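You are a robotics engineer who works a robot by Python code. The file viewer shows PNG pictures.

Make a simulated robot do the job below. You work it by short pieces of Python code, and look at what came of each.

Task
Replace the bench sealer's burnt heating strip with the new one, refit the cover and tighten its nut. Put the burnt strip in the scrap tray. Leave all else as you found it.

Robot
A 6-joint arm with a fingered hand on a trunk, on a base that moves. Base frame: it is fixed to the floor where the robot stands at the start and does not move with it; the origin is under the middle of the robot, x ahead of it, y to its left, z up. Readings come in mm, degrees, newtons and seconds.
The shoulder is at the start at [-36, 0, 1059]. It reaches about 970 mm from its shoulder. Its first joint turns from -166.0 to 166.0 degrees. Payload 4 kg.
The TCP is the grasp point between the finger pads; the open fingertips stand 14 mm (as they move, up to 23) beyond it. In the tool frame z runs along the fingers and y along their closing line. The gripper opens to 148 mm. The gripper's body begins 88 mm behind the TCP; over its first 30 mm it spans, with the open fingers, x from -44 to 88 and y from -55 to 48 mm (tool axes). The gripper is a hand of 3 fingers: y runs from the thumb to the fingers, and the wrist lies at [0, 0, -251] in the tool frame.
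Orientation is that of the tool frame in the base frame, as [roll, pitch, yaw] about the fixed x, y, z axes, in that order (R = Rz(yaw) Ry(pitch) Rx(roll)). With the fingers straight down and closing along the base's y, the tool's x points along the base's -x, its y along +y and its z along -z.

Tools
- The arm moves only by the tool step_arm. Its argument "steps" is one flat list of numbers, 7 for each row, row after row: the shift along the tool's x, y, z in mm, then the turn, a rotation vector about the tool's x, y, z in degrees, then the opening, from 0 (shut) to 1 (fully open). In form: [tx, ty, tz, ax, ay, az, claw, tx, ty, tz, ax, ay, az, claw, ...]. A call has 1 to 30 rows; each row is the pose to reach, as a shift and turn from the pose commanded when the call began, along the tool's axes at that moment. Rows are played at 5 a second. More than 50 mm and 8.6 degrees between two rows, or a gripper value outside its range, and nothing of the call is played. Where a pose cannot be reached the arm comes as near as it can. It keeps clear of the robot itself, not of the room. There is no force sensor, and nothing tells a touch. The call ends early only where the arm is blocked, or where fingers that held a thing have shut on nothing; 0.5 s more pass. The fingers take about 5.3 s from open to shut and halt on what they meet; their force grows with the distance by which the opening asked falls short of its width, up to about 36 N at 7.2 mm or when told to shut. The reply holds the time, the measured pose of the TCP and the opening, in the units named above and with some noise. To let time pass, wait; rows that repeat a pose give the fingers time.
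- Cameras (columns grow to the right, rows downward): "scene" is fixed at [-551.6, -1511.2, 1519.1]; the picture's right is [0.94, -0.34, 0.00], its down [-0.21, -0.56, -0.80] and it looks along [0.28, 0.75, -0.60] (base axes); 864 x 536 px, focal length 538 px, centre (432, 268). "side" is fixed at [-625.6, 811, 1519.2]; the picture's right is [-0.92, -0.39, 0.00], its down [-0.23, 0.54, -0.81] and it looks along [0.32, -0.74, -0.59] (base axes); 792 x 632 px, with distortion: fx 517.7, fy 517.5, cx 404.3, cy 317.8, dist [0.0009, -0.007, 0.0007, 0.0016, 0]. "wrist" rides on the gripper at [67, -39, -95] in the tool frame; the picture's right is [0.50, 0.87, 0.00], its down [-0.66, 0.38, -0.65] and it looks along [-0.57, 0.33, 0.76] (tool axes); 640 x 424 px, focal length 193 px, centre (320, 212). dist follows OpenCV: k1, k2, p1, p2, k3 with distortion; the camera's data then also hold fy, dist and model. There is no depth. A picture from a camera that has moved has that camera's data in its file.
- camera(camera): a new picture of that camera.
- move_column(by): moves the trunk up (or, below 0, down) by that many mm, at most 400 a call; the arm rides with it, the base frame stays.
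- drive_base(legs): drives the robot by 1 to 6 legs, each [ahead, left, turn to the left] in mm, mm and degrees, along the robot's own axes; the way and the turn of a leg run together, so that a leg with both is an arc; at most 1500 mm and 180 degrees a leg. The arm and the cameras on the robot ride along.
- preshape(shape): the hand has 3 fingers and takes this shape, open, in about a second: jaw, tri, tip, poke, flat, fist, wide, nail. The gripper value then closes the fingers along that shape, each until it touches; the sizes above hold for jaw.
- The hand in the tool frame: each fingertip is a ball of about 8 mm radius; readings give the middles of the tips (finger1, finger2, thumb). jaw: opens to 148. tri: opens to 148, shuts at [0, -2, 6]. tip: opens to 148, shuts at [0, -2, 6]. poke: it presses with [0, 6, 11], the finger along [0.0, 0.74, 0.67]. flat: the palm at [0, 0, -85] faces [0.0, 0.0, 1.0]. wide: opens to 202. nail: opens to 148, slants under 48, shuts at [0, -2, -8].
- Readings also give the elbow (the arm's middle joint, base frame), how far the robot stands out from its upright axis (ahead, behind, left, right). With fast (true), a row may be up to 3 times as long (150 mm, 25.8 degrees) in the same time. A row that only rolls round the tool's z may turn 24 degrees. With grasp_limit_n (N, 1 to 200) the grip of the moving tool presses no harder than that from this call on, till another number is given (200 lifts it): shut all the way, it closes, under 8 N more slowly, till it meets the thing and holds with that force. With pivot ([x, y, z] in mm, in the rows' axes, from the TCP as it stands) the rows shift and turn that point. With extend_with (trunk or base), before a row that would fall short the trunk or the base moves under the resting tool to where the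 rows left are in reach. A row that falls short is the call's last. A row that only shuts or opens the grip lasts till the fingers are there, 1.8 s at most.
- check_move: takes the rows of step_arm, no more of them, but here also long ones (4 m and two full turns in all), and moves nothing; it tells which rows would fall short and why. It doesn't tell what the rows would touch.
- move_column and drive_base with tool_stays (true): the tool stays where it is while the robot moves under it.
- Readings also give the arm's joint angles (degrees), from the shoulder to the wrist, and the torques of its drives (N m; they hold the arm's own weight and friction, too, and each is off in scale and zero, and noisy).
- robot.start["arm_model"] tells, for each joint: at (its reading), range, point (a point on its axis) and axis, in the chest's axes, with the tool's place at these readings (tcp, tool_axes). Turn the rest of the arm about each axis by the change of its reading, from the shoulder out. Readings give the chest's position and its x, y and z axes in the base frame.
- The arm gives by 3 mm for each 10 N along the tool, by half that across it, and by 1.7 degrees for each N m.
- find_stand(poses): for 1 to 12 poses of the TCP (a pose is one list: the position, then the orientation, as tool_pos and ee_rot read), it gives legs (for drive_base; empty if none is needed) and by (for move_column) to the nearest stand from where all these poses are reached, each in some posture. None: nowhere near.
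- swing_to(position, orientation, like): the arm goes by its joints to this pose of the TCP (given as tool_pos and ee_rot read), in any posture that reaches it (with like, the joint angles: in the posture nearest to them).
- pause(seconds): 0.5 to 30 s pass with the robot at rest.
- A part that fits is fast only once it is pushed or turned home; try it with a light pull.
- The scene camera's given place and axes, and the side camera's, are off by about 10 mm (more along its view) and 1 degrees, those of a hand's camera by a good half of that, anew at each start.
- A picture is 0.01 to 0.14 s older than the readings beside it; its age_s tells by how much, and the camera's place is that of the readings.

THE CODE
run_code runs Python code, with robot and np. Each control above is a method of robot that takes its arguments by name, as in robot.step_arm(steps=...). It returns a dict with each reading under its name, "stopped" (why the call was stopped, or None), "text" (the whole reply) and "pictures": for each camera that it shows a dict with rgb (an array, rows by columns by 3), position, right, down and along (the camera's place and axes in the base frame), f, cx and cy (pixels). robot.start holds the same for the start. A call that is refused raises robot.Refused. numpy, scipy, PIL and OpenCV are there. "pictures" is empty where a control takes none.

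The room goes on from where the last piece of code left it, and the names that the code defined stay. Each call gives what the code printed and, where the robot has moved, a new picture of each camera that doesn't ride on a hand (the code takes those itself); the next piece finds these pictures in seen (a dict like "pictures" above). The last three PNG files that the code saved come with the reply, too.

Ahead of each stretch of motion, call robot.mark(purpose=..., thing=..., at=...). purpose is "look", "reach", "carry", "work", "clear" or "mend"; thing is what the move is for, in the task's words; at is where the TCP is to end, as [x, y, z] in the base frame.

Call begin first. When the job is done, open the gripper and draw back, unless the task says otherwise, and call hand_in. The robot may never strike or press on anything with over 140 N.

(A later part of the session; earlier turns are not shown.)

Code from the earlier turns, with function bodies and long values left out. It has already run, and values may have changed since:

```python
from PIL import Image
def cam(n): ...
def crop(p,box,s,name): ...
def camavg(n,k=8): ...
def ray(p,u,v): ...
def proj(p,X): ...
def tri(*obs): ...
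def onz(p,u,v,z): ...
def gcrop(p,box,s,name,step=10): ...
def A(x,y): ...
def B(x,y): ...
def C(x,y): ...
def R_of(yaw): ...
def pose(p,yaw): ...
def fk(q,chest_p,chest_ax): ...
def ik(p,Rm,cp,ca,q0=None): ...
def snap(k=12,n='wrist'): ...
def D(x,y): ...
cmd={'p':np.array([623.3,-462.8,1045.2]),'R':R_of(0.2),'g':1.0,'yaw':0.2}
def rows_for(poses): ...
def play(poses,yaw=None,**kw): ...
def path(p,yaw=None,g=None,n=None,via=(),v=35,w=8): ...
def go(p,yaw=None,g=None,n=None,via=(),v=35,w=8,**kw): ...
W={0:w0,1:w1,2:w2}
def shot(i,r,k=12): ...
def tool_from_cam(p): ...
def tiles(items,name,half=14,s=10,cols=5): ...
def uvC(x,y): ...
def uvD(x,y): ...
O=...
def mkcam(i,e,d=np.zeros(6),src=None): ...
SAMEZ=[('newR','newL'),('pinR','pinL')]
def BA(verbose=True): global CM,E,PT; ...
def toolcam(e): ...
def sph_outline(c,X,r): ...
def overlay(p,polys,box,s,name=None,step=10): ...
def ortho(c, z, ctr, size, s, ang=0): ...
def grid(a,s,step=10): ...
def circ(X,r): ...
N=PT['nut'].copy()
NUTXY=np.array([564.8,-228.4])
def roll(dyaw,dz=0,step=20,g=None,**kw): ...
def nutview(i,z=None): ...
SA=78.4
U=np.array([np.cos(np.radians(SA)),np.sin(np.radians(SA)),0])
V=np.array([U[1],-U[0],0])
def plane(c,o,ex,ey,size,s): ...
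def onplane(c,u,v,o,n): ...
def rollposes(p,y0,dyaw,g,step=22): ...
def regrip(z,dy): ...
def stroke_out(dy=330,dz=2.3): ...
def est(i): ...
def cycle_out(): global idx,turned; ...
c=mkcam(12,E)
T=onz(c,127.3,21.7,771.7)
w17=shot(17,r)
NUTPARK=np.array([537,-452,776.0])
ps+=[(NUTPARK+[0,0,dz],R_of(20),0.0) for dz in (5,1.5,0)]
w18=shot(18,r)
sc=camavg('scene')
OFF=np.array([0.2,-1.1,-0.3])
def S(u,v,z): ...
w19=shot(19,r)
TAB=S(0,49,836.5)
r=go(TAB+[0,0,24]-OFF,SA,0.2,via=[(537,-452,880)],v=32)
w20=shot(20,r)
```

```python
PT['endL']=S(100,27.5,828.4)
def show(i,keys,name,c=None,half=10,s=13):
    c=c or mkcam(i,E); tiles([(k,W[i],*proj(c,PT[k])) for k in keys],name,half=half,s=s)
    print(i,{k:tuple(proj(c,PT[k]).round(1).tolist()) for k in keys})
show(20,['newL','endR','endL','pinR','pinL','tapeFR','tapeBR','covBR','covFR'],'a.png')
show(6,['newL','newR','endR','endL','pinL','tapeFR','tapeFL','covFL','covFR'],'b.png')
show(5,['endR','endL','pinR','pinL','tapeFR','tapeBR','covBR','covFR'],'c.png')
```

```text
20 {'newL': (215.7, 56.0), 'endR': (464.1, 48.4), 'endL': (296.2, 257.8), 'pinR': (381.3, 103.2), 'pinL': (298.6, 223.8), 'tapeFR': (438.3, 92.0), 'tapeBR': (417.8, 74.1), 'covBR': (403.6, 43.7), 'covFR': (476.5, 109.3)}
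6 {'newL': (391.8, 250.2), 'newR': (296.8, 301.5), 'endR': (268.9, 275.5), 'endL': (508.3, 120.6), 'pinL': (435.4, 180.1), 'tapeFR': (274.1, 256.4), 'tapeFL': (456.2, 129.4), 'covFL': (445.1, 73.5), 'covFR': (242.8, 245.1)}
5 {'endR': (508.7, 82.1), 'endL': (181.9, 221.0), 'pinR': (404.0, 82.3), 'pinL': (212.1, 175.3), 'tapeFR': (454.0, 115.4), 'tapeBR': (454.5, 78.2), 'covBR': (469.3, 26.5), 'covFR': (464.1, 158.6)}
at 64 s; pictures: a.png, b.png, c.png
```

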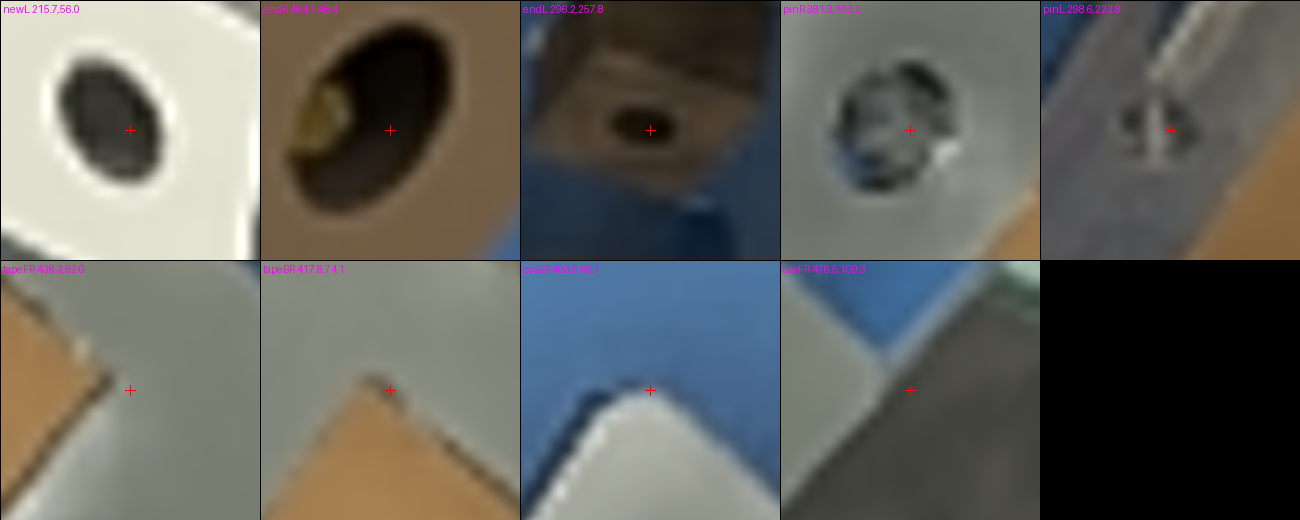

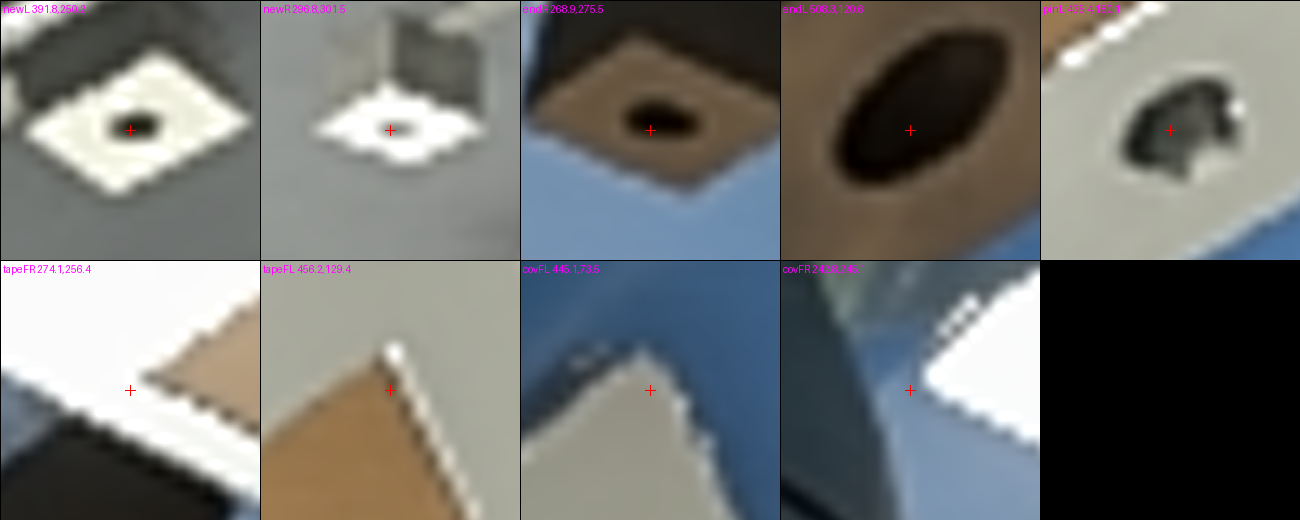

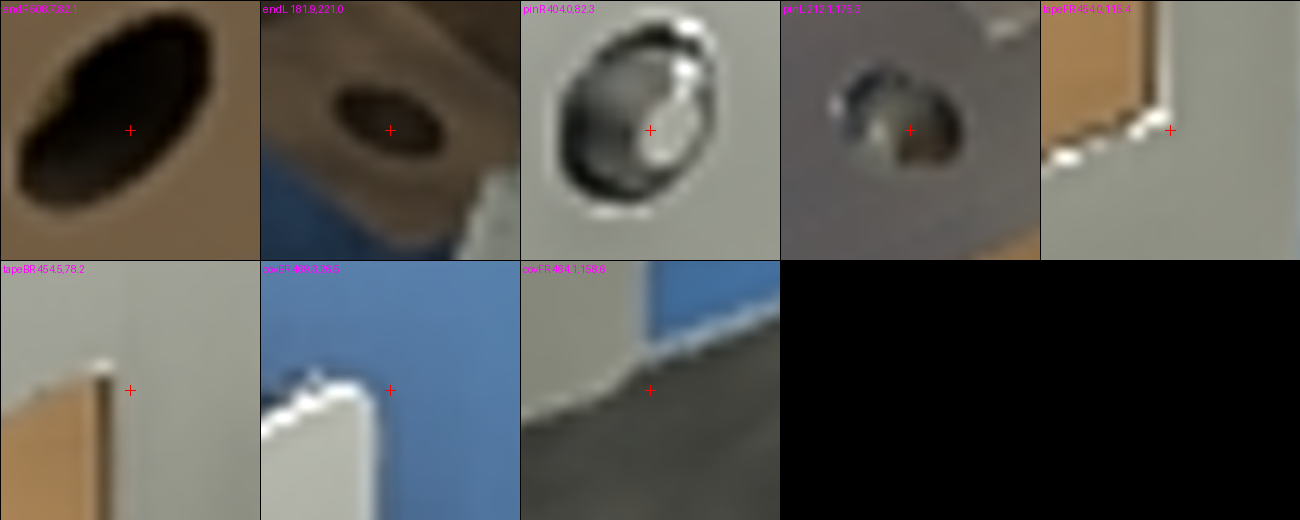

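```python
def picks(i,keys,xy,c=None,half=10,s=13,cols=5):
    c=c or mkcam(i,E); out={}
    for j,(k,q) in enumerate(zip(keys,xy)):
        if q is None: continue
        S_=2*half*s; ctr=np.array([(j%cols+.5)*S_,(j//cols+.5)*S_])
        out[k]=tuple((proj(c,PT[k])+(np.array(q)-ctr)/s).tolist())
    return out
def add(i,d):
    for k,uv in d.items(): O.setdefault(k,{})[i]=uv
add(20,picks(20,['newL','endR','endL','pinR','pinL','tapeFR','tapeBR','covBR','covFR'],[(110,121),(370,121),(644,126),(895,127),(1160,130),(114,380),(372,374),None,None]))
add(6,picks(6,['newL','newR','endR','endL','pinL','tapeFR','tapeFL','covFL','covFR'],[(135,126),(397,128),(661,120),(920,109),(1180,126),(138,377),(388,350),None,None]))
add(5,picks(5,['endR','endL','pinR','pinL','tapeFR','tapeBR','covBR','covFR'],[(113,113),(389,121),(636,114),(902,116),(1160,117),(108,368),None,None]))
O['endL'][0]=uvC(826,763); O['nut'][5]=(255+565/8,160+382/8)
for k in ['tabRb','tabRf']: O[k].pop(7)
SAMEZ.append(('endR','endL'))
BA()
def uv_(X): return np.array([(X-N)@U,(X-N)@V,X[2]]).round(1)
print({k:uv_(X) for k,X in PT.items()}); print('tool',uv_(CM[20]['tp']),CM[20]['tp']-cmd['p'])
```

```text
cost 47.32925984031708 dof 108
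E [-1.72 -4.33  0.06  0.    0.32  0.73 -0.05] +- [0.36 0.37 4.99 0.08 0.12 0.13 0.25]
0 [-0.15  0.03 -0.08  0.04  0.12 -0.01]
1 [-0.11 -0.22  0.04 -0.02 -0.01 -0.05]
2 [ 0.38  0.   -0.21 -0.03 -0.02  0.01]
3 [ 0.05  0.26 -0.16  0.01 -0.08  0.01]
4 [0.42 0.18 0.05 0.02 0.02 0.04]
5 [-0.24  0.02  0.23  0.02 -0.03  0.01]
6 [-0.08 -0.27  0.22 -0.01  0.02 -0.02]
20 [-0.4   0.02 -0.16  0.02  0.06 -0.  ]
newR [ 681.  -480.5  771.5] [0.7 0.6 5. ] [0.0, 0.1, 0.1, 0.1, 0.1]
newL [ 712.8 -282.5  771.5] [0.4 0.4 5. ] [0.0, 0.2, 0.1, 0.1, 0.1, 0.1]
endR [ 571.8 -332.9  828. ] [0.3 0.3 5. ] [0.1, 0.2, 0.1, 0.2, 0.1, 0.1, 0.1, 0.0]
pinR [ 596.5 -297.1  819.3] [0.2 0.2 5. ] [0.2, 0.2, 0.0, 0.1, 0.1, 0.1, 0.1]
pinL [ 620.8 -179.1  819.4] [0.4 0.3 5. ] [0.3, 0.1, 0.1, 0.1, 0.2, 0.1, 0.2]
covFR [ 536.6 -312.9  820. ] [0.4 0.4 5. ] [0.1, 0.2, 0.4, 0.2, 0.2]
covBR [ 599.5 -325.8  819.8] [0.3 0.4 5.1] [0.4, 0.5, 0.1, 0.2]
covFL [ 572.6 -141.4  820.3] [0.7 0.7 5.2] [0.1, 0.0]
nut [ 565.2 -229.2  835.1] [0.3 0.3 5. ] [0.1, 0.1, 0.2, 0.2]
tapeFR [ 566.5 -313.3  819.6] [0.3 0.3 5. ] [0.5, 0.3, 0.2, 0.4, 0.2, 0.2, 0.3, 0.2]
tapeBR [ 584.1 -317.1  819.5] [0.3 0.3 5. ] [0.2, 0.2, 0.3, 0.9, 0.0, 0.3, 0.4]
tapeFL [ 599.7 -152.2  819.3] [0.5 0.4 5. ] [1.0, 0.1, 0.2]
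tabRb [ 609.3 -278.6  838. ] [0.4 0.4 5.2] [0.5, 0.9]
tabRf [ 606.8 -278.1  837.9] [0.4 0.4 5.2] [0.0, 0.0]
tabLb [ 625.  -201.2  837.8] [0.4 0.4 5.1] [0.6, 0.7]
tabLf [ 622.5 -200.5  837.5] [0.4 0.4 5.1] [0.3, 0.3]
endL [ 612.1 -136.5  827.9] [0.5 0.4 5. ] [0.1, 0.0, 0.0, 0.1]
{'newR': array([-222.6,  164.3,  771.5]), 'newL': array([-22.3, 155.6, 771.5]), 'endR': array([-100. ,   27.7,  828. ]), 'pinR': array([-60. ,  44.6, 819.3]), 'pinL': array([ 60.5,  44.7, 819.4]), 'covFR': array([-87.5, -10.8, 820. ]), 'covBR': array([-87.5,  53.4, 819.8]), 'covFL': array([ 87.8, -10. , 820.3]), 'nut': array([3.000e-01, 4.000e-01, 8.351e+02]), 'tapeFR': array([-81.9,  18.6, 819.6]), 'tapeBR': array([-82. ,  36.6, 819.5]), 'tapeFL': array([ 82.6,  18.7, 819.3]), 'tabRb': array([-39.3,  53.5, 838. ]), 'tabRf': array([-39.3,  51. , 837.9]), 'tabLb': array([ 39.7,  53.3, 837.8]), 'tabLf': array([ 39.9,  50.7, 837.5]), 'endL': array([100.5,  27.7, 827.9])}
tool [  1.3  49.5 860.5] [ 0.9311868   0.03159752 -0.31345361]
at 64 s; pictures: none, as the robot has not moved
```

```python
TABC=cmd['p']-0.8*U-0.3*V; TABC[2]=836.0
ps=path(TABC,n=3); ps+=[(TABC,ps[-1][1],0.0)]
r=play(ps)
w21=shot(21,r); print(uv_(est(21))); crop(w21,(0,0,640,424),2,'c.png')
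K21=['newL','endR','endL','pinR','pinL','tapeFR','tapeBR','covBR','covFR','tabRb']
show(21,K21,'a.png')
```

```text
t 67.2 stopped None pos [611.7, -239.8, 836.3] err [-0.4 -1.   0.3] rerr [-0.14 -0.18 -0.3 ] grip 6.1
  q [-3.7, 20.0, 0.0, 119.4, -1.4, 30.5, -163.1] tau [0.42, -16.75, -0.75, -4.21, 0.1, -0.03, -0.04] tips [[5.0, 3.1, 4.5], [-4.4, 2.9, 4.0], [-0.8, -9.3, 3.7]]
[-8.000e-01  4.760e+01  8.358e+02]
21 {'newL': (195.9, 59.2), 'endR': (490.6, 51.5), 'endL': (291.5, 278.9), 'pinR': (386.7, 115.8), 'pinL': (293.2, 244.1), 'tapeFR': (454.9, 102.5), 'tapeBR': (430.9, 81.5), 'covBR': (415.0, 45.8), 'covFR': (499.1, 122.4), 'tabRb': (355.3, 155.2)}
at 67 s; pictures: scene, side, c.png, a.png
```

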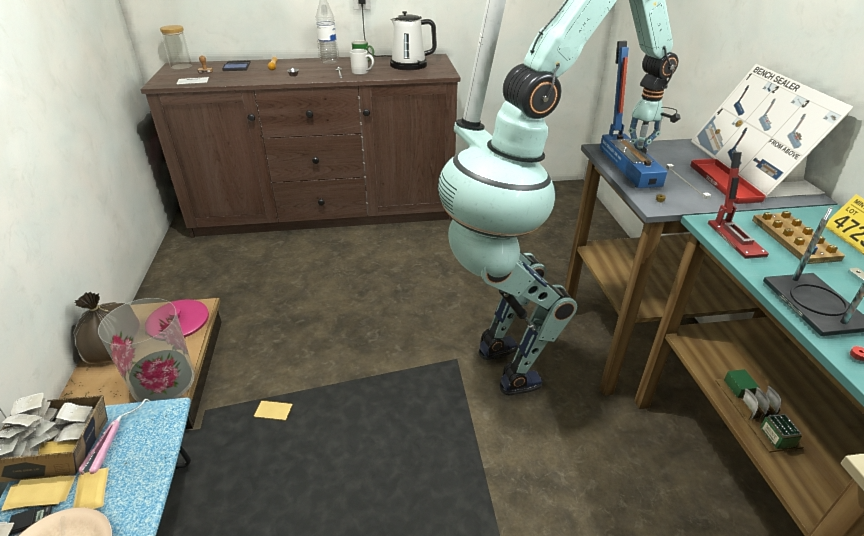

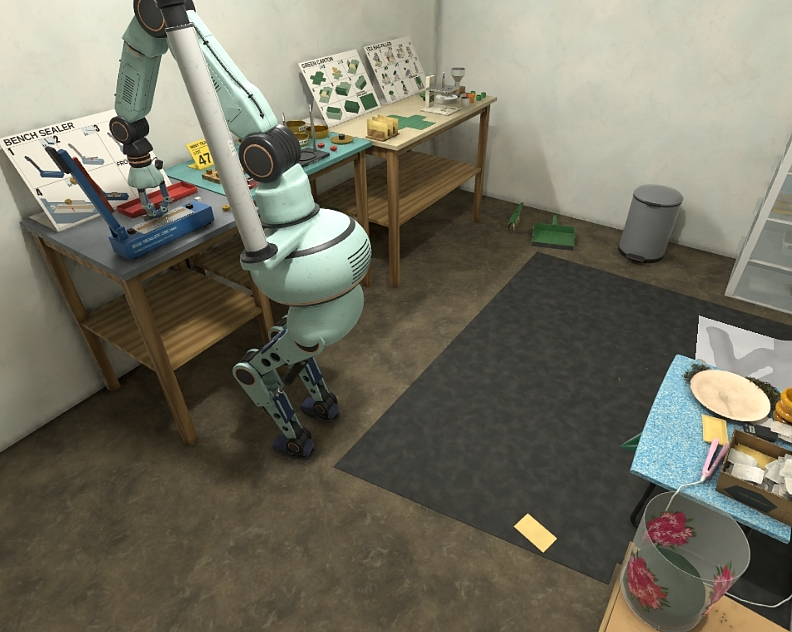

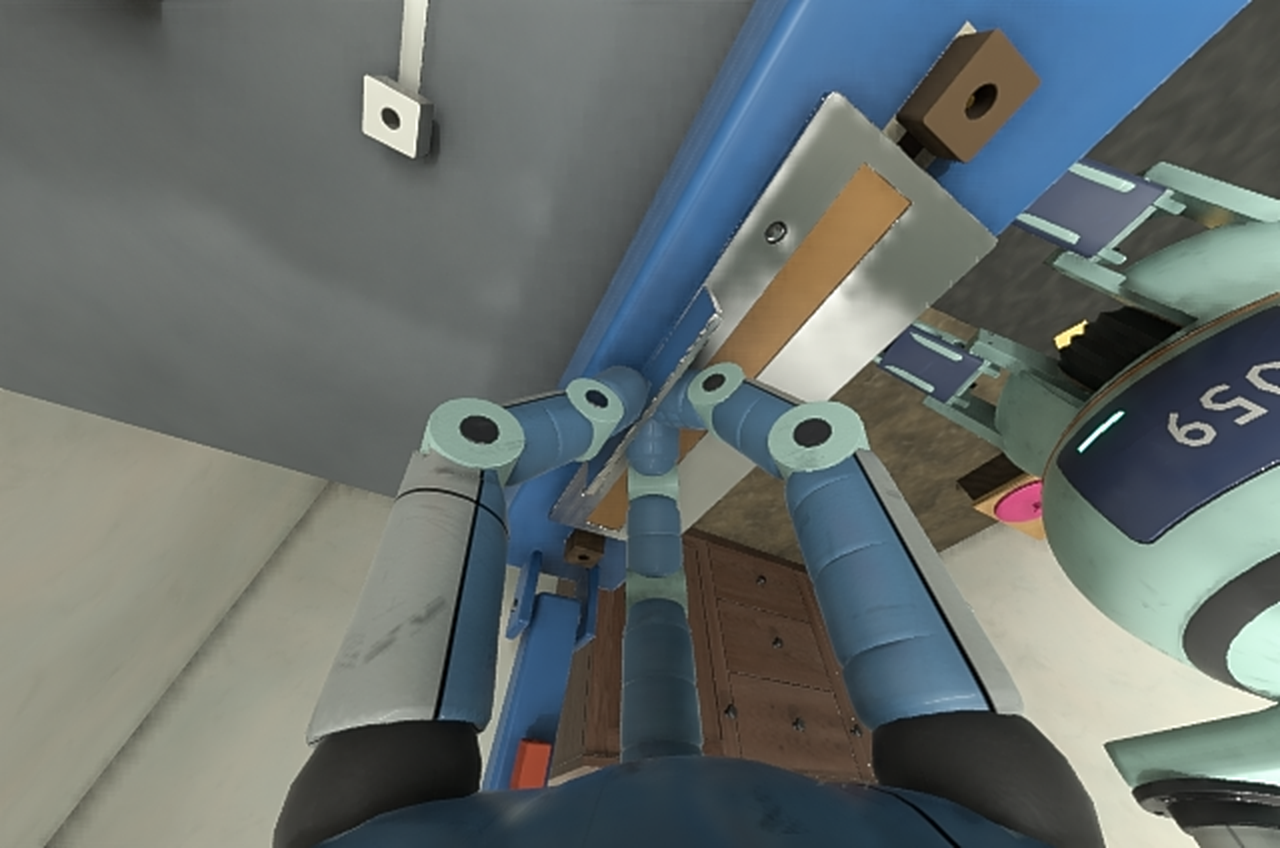

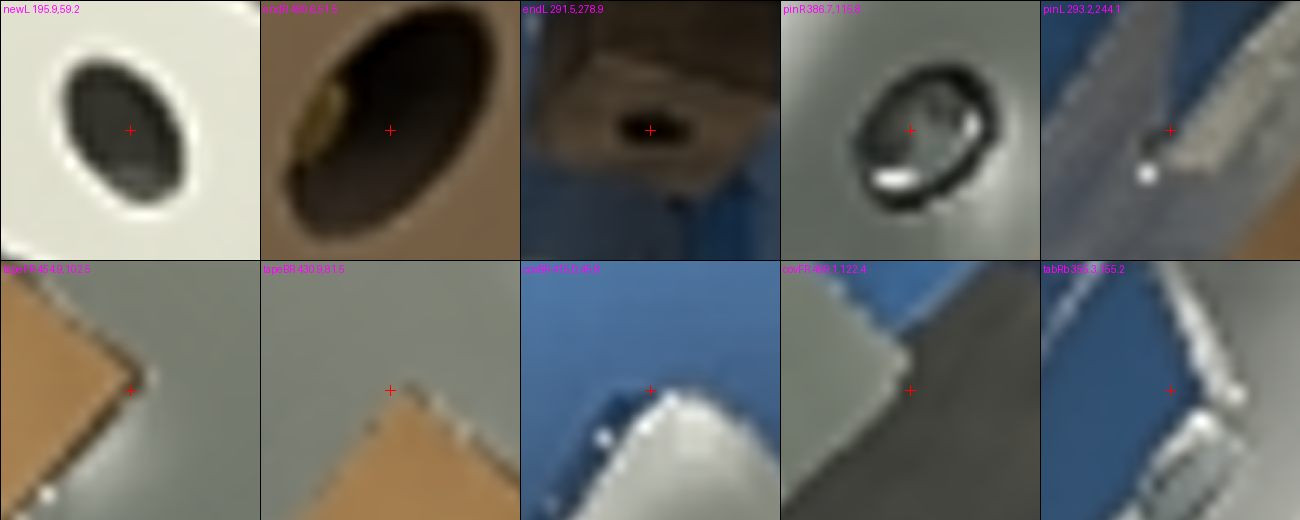

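```python
COVPARK=np.array([790,-175,0.])
robot.mark(purpose='carry',thing="cover",at=[790,-175,779])
r=play([(TABC+[0,0,dz],cmd['R'],0.0) for dz in (2,5,9,14,20,27)])
w22=shot(22,r); print(uv_(est(22))); crop(w22,(0,0,640,424),2,'c.png')
sc=camavg('scene'); crop(sc,(595,105,695,195),10,'b.png'); sd=camavg('side'); crop(sd,(110,170,220,260),9,'a.png')
```

```text
t 68.8 stopped None pos [612.8, -240.9, 862.8] err [ 0.7 -2.1 -0.2] rerr [-0.16 -0.27 -0.3 ] grip 5.7
  q [-3.7, 16.8, 0.0, 118.7, -1.3, 34.3, -163.3] tau [0.36, -16.64, -0.74, -5.07, 0.08, -0.02, -0.02] tips [[5.0, 3.1, 4.5], [-4.4, 2.9, 4.0], [-0.4, -8.6, 3.7]]
[-8.000e-01  4.900e+01  8.624e+02]
at 69 s; pictures: scene, side, c.png, b.png, a.png
```

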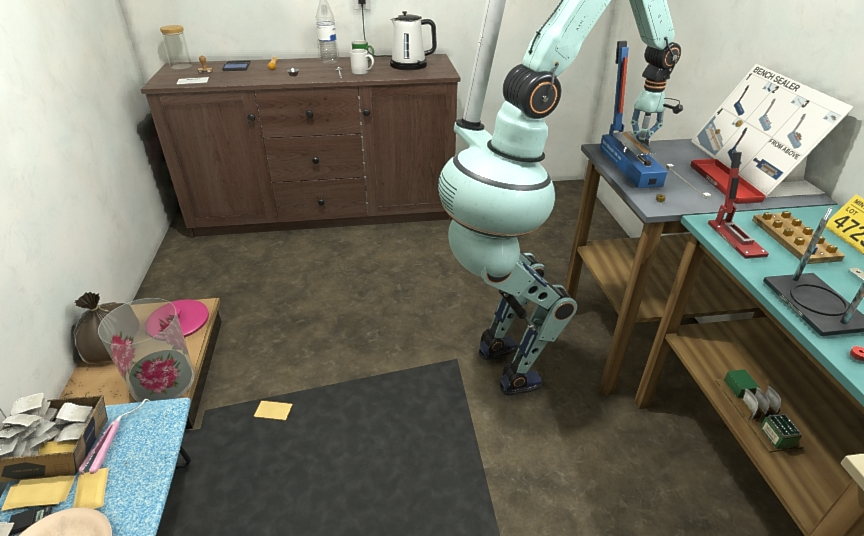

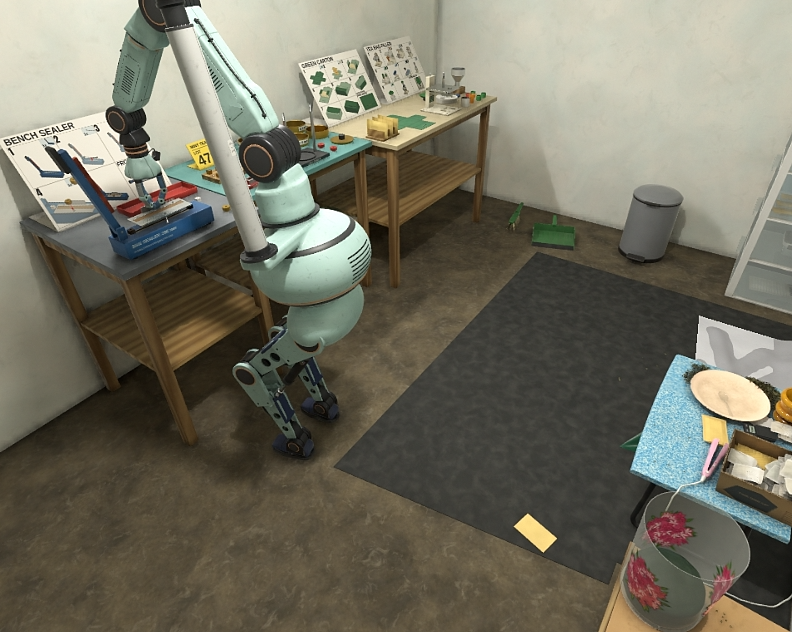

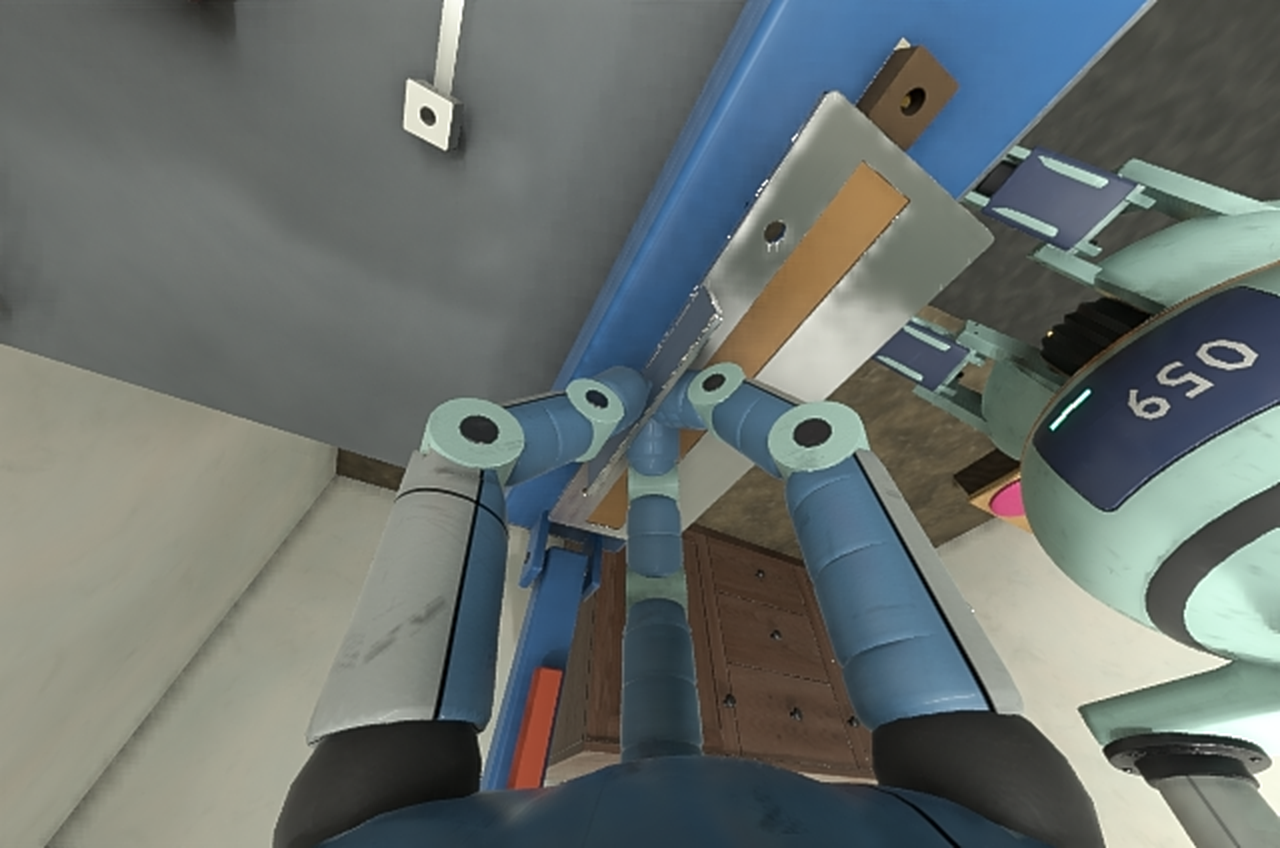

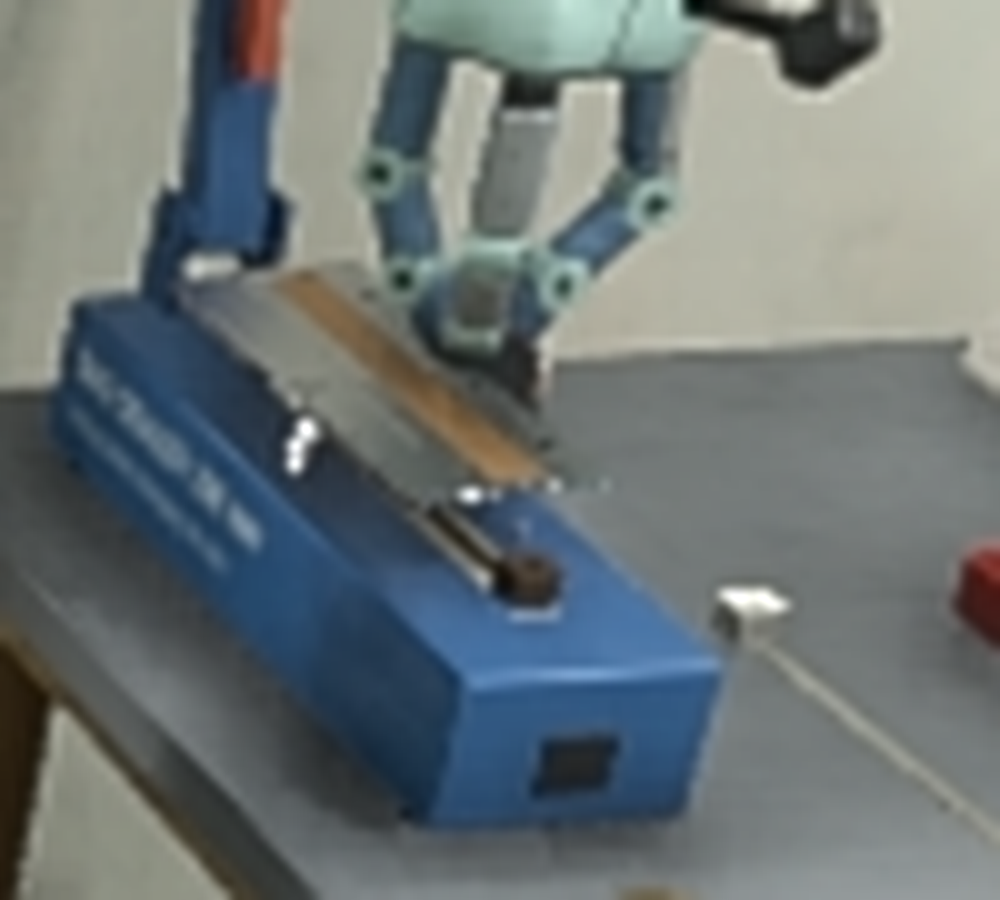

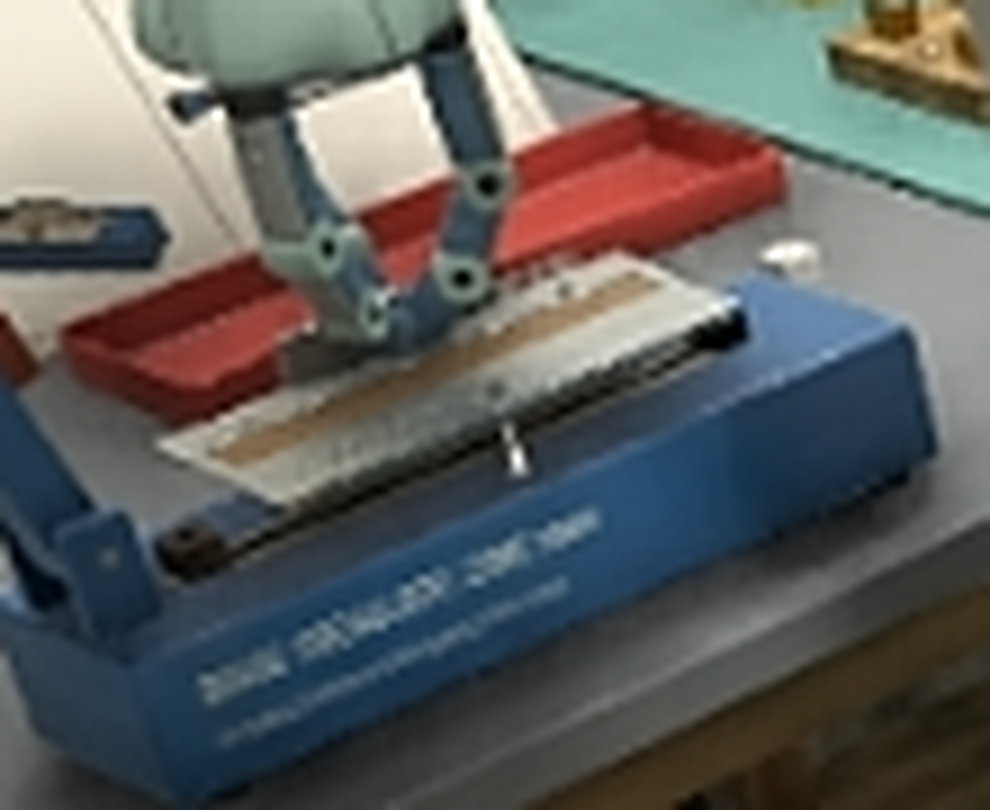

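```python
COVPARK=np.array([797,-176,778.3])
ps=path(COVPARK+[0,0,14],via=[(797,-176,872)],v=26)
ps+=[(COVPARK+[0,0,dz],cmd['R'],0.0) for dz in (7,3,1,0)]
r=play(ps)
w23=shot(23,r); print(est(23)); crop(w23,(0,0,640,424),2,'c.png')
tiles([(f'{k}{i}',W[i],*uv) for i in (21,22,23) for k,uv in dict(pinR=(388,116),tapeFR=(455,102),covFR=(498,120),covBR=(416,46),covBL=(275,259)).items()],'a.png',half=10,s=13)
```

```text
t 71.7 stopped None pos [796.7, -178.1, 778.6] err [-0.3 -2.1  0.3] rerr [-0.14 -0.18 -0.3 ] grip 5.8
  q [-8.2, 47.5, 0.0, 73.9, -1.9, 48.6, -158.6] tau [0.59, -23.37, -0.79, -5.61, 0.05, 0.04, -0.08] tips [[5.0, 3.1, 4.5], [-4.4, 2.9, 4.0], [-0.4, -8.6, 3.7]]
[ 797.09238284 -177.83230843  778.33462483]
at 72 s; pictures: scene, side, c.png, a.png
```

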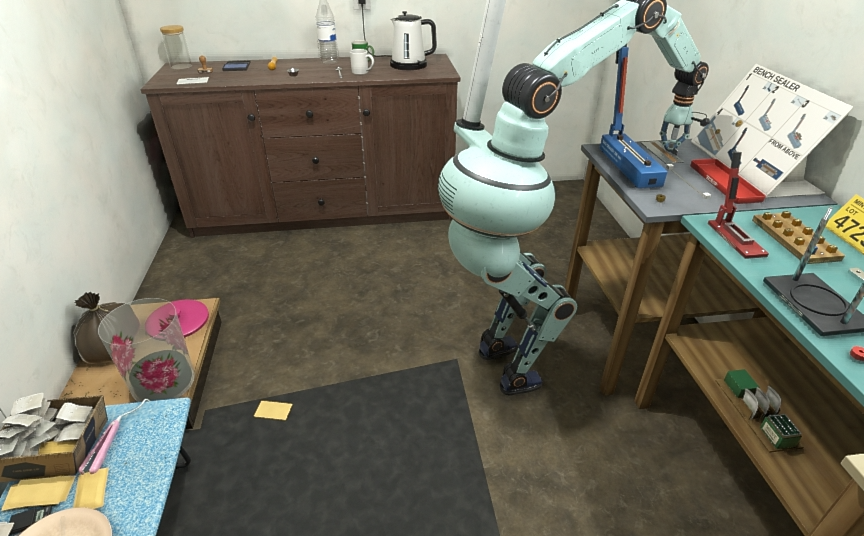

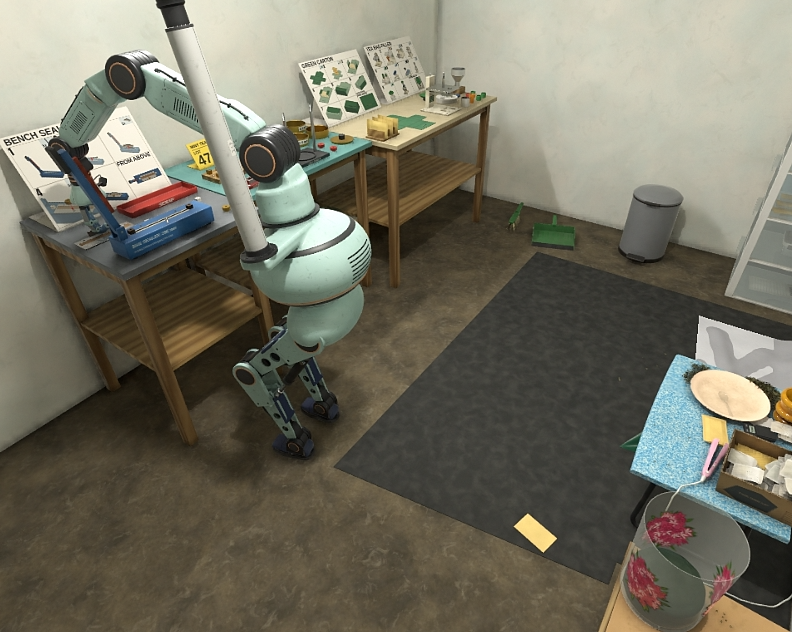

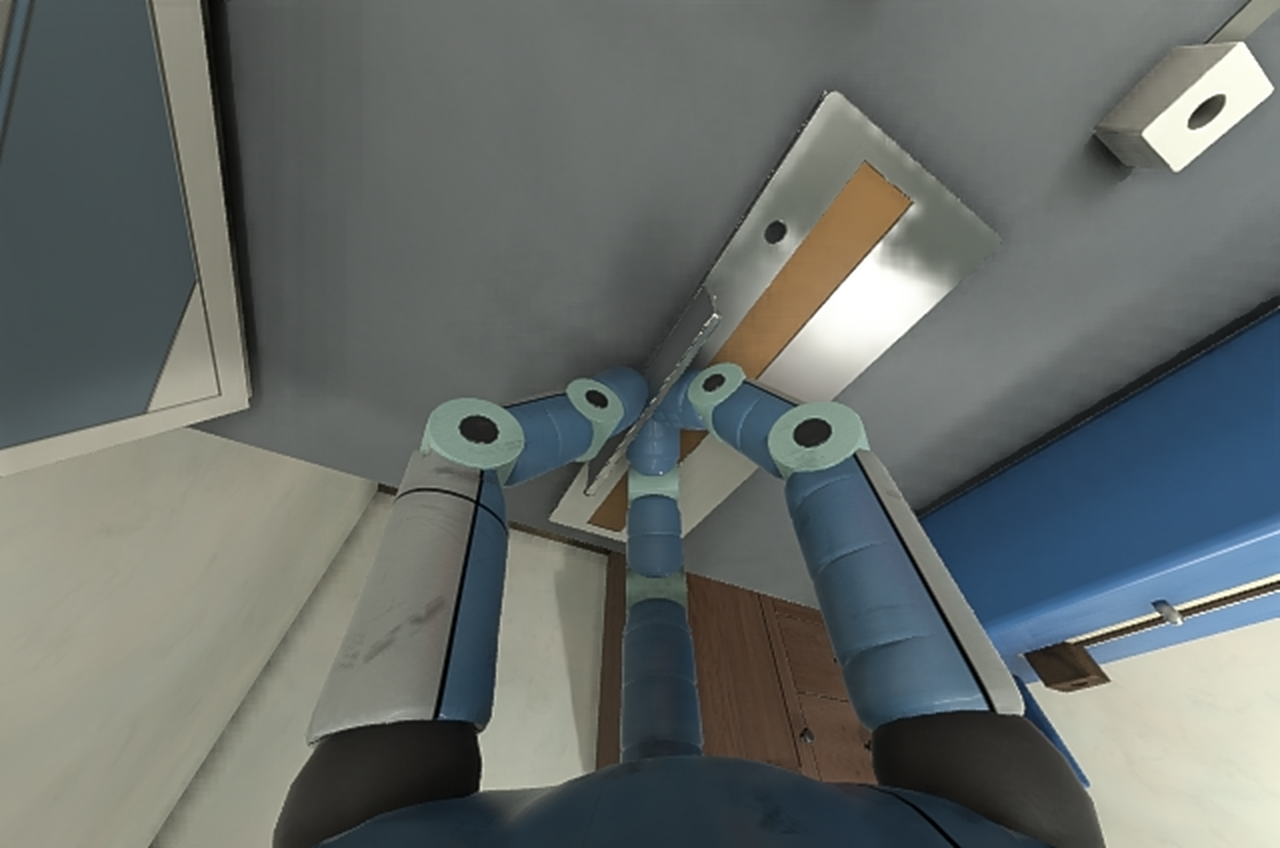

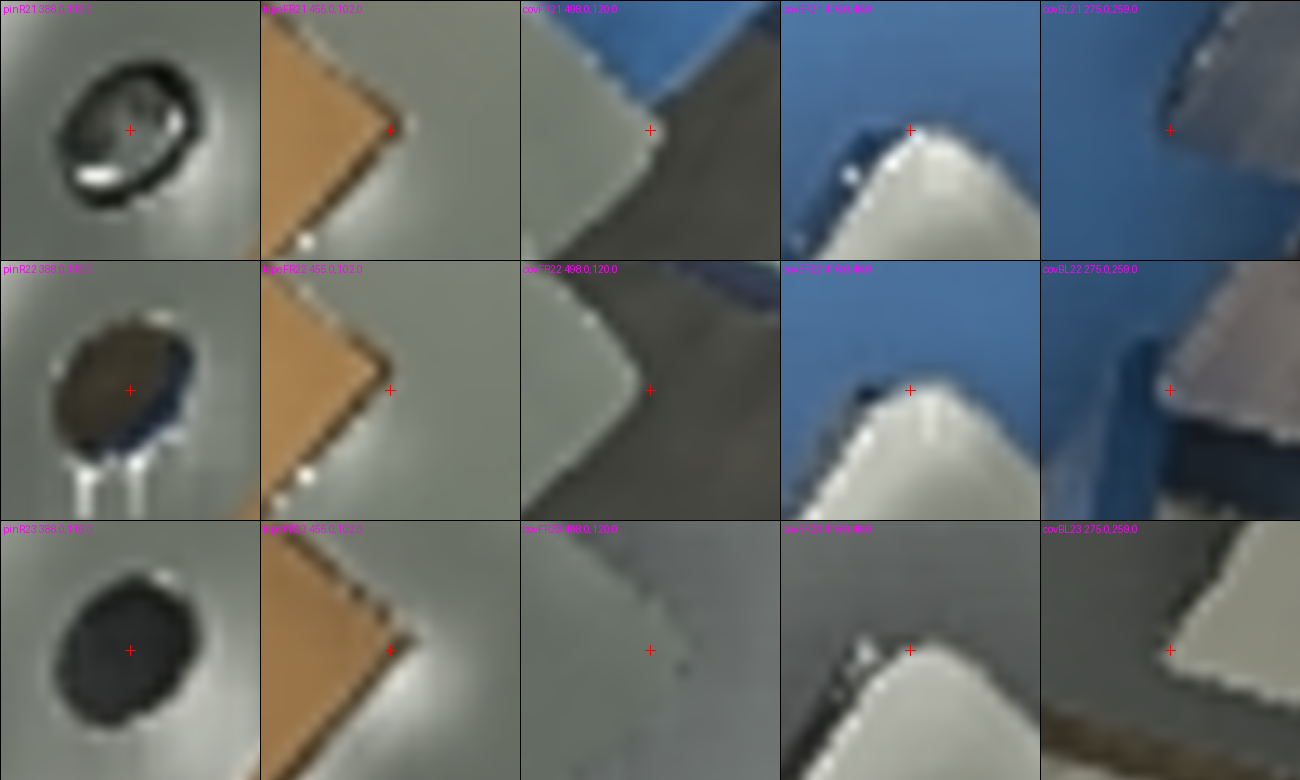

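```python
tc=toolcam(E)
polys=[]
for ang in range(0,360,30):
    d=np.array([np.cos(np.radians(ang)),np.sin(np.radians(ang)),0]); n_=np.array([-d[1],d[0],0])
    X=198*d+[0,0,1]
    if (X-tc['position'])@tc['along']>20:
        polys.append(proj(tc,[X+9*a*d+9*b*n_ for a,b in [(1,1),(1,-1),(-1,-1),(-1,1),(1,1)]])); print(ang,proj(tc,X).round(0))
overlay(w18,polys,(0,0,640,424),2,'a.png',50)
# lug and ribbon sizes
c=mkcam(23,E); c21=mkcam(21,E)
Image.fromarray(np.hstack([grid(ortho(c21,771.5,PT['newL'],(40,40),12,81),12,5),grid(ortho(c21,761.3,PT['newL']-30*U,(40,40),12,81),12,5),grid(ortho(CM[20],828,PT['endR'],(40,40),12,SA),12,5)])).save('b.png')
gcrop(w23,(530,0,640,100),10,'c.png')
```

```text
30 [882. -48.]
60 [632. 203.]
90 [499. 283.]
120 [405. 314.]
150 [324. 324.]
180 [243. 317.]
210 [148. 288.]
240 [ 14. 210.]
270 [-239.  -42.]
at 72 s; pictures: a.png, b.png, c.png
```

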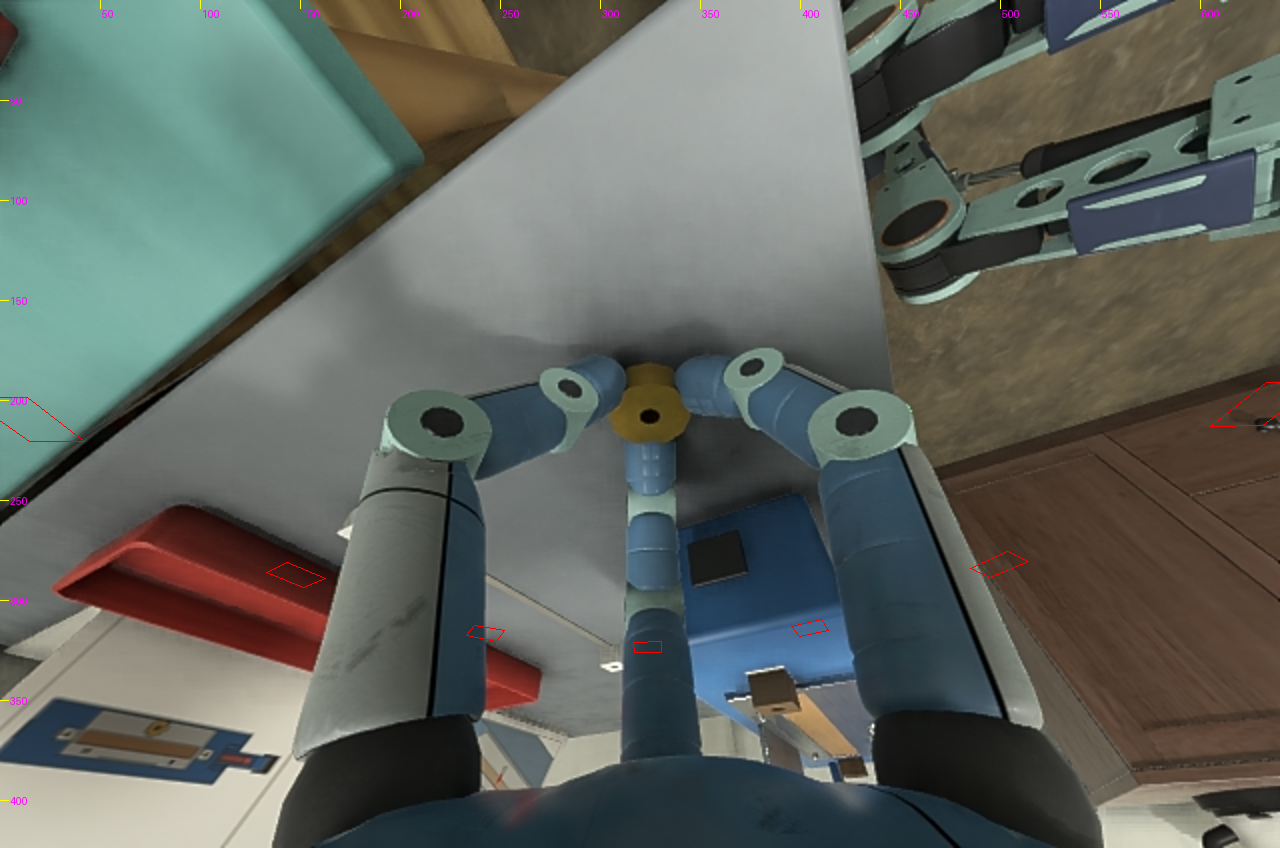

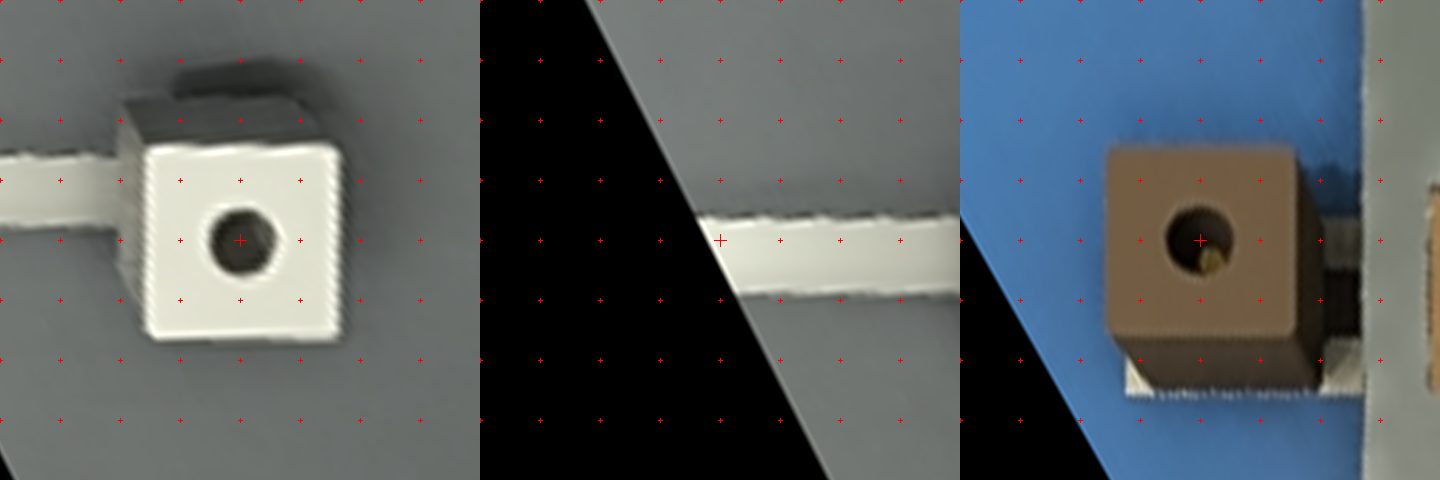

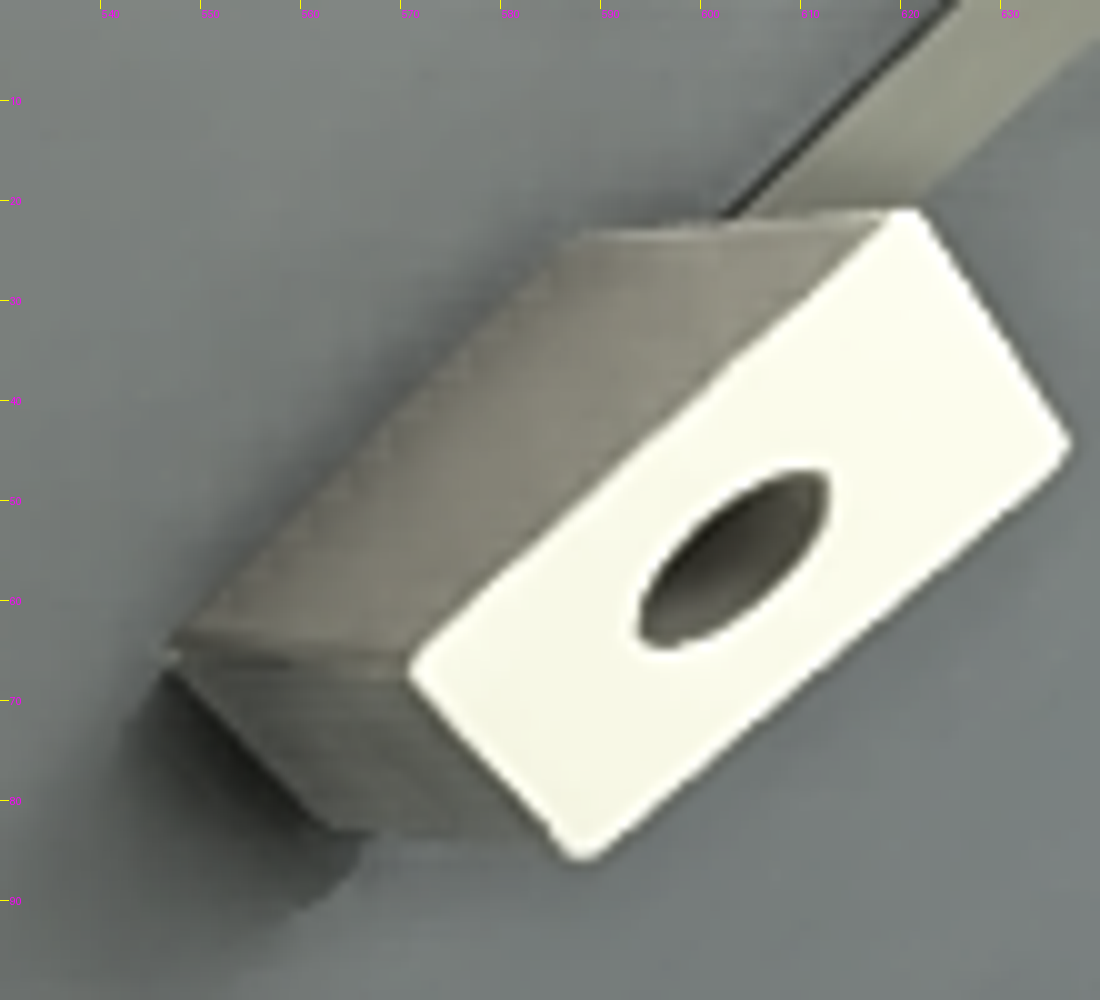

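```python
robot.mark(purpose='clear',thing="cover",at=[797,-177,802])
r=play([(cmd['p'],cmd['R'],0.2),(cmd['p']+[0,0,8],cmd['R'],0.2),(cmd['p']+[0,0,24],cmd['R'],0.2)])
w24=shot(24,r); print(est(24)); crop(w24,(0,0,640,424),2,'a.png')
LUG=PT['endR']+2.3*U
robot.mark(purpose='reach',thing="burnt heating strip",at=[572,-331,830])
r=go(np.array([LUG[0],LUG[1],852])-[0.2,-1.5,0],SA-90,0.22,via=[(797,-176,890)],v=32)
w25=shot(25,r); print(est(25),LUG); crop(w25,(0,0,640,424),2,'c.png')
K25=['newL','newR','endR','endL','pinR','pinL','nut']
show(25,K25,'b.png')
```

```text
t 73.4 stopped None pos [796.2, -177.7, 801.5] err [-0.8 -1.7 -0.8] rerr [-0.16 -0.27 -0.3 ] grip 30.6
  q [-8.3, 45.1, 0.0, 74.5, -2.0, 50.3, -158.5] tau [-0.09, -24.37, -0.81, -5.47, 0.07, -0.03, 0.03] tips [[20.2, 12.1, 6.0], [-19.7, 11.8, 6.2], [0.3, -23.5, 5.7]]
[ 796.27269214 -177.72271617  801.36534937]
t 76.2 stopped None pos [572.0, -331.4, 852.1] err [-0.  -2.3  0.1] rerr [-0.04 -0.2   0.  ] grip 32.0
  q [9.7, 14.5, 0.0, 126.0, 3.2, 29.3, -90.5] tau [0.72, -14.25, -0.81, -4.21, 0.02, -0.03, 0.01] tips [[20.7, 12.4, 5.4], [-20.9, 12.2, 5.7], [0.6, -23.4, 6.3]]
[ 571.76727502 -331.12814167  852.37024905] [ 572.24510616 -330.64321797  827.96175447]
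25 {'newL': (323.8, 250.4), 'newR': (169.2, 201.7), 'endR': (322.6, 185.3), 'endL': (483.5, 262.3), 'pinR': (351.8, 212.7), 'pinL': (441.7, 253.3), 'nut': (448.7, 217.1)}
at 76 s; pictures: scene, side, a.png, c.png, b.png
```

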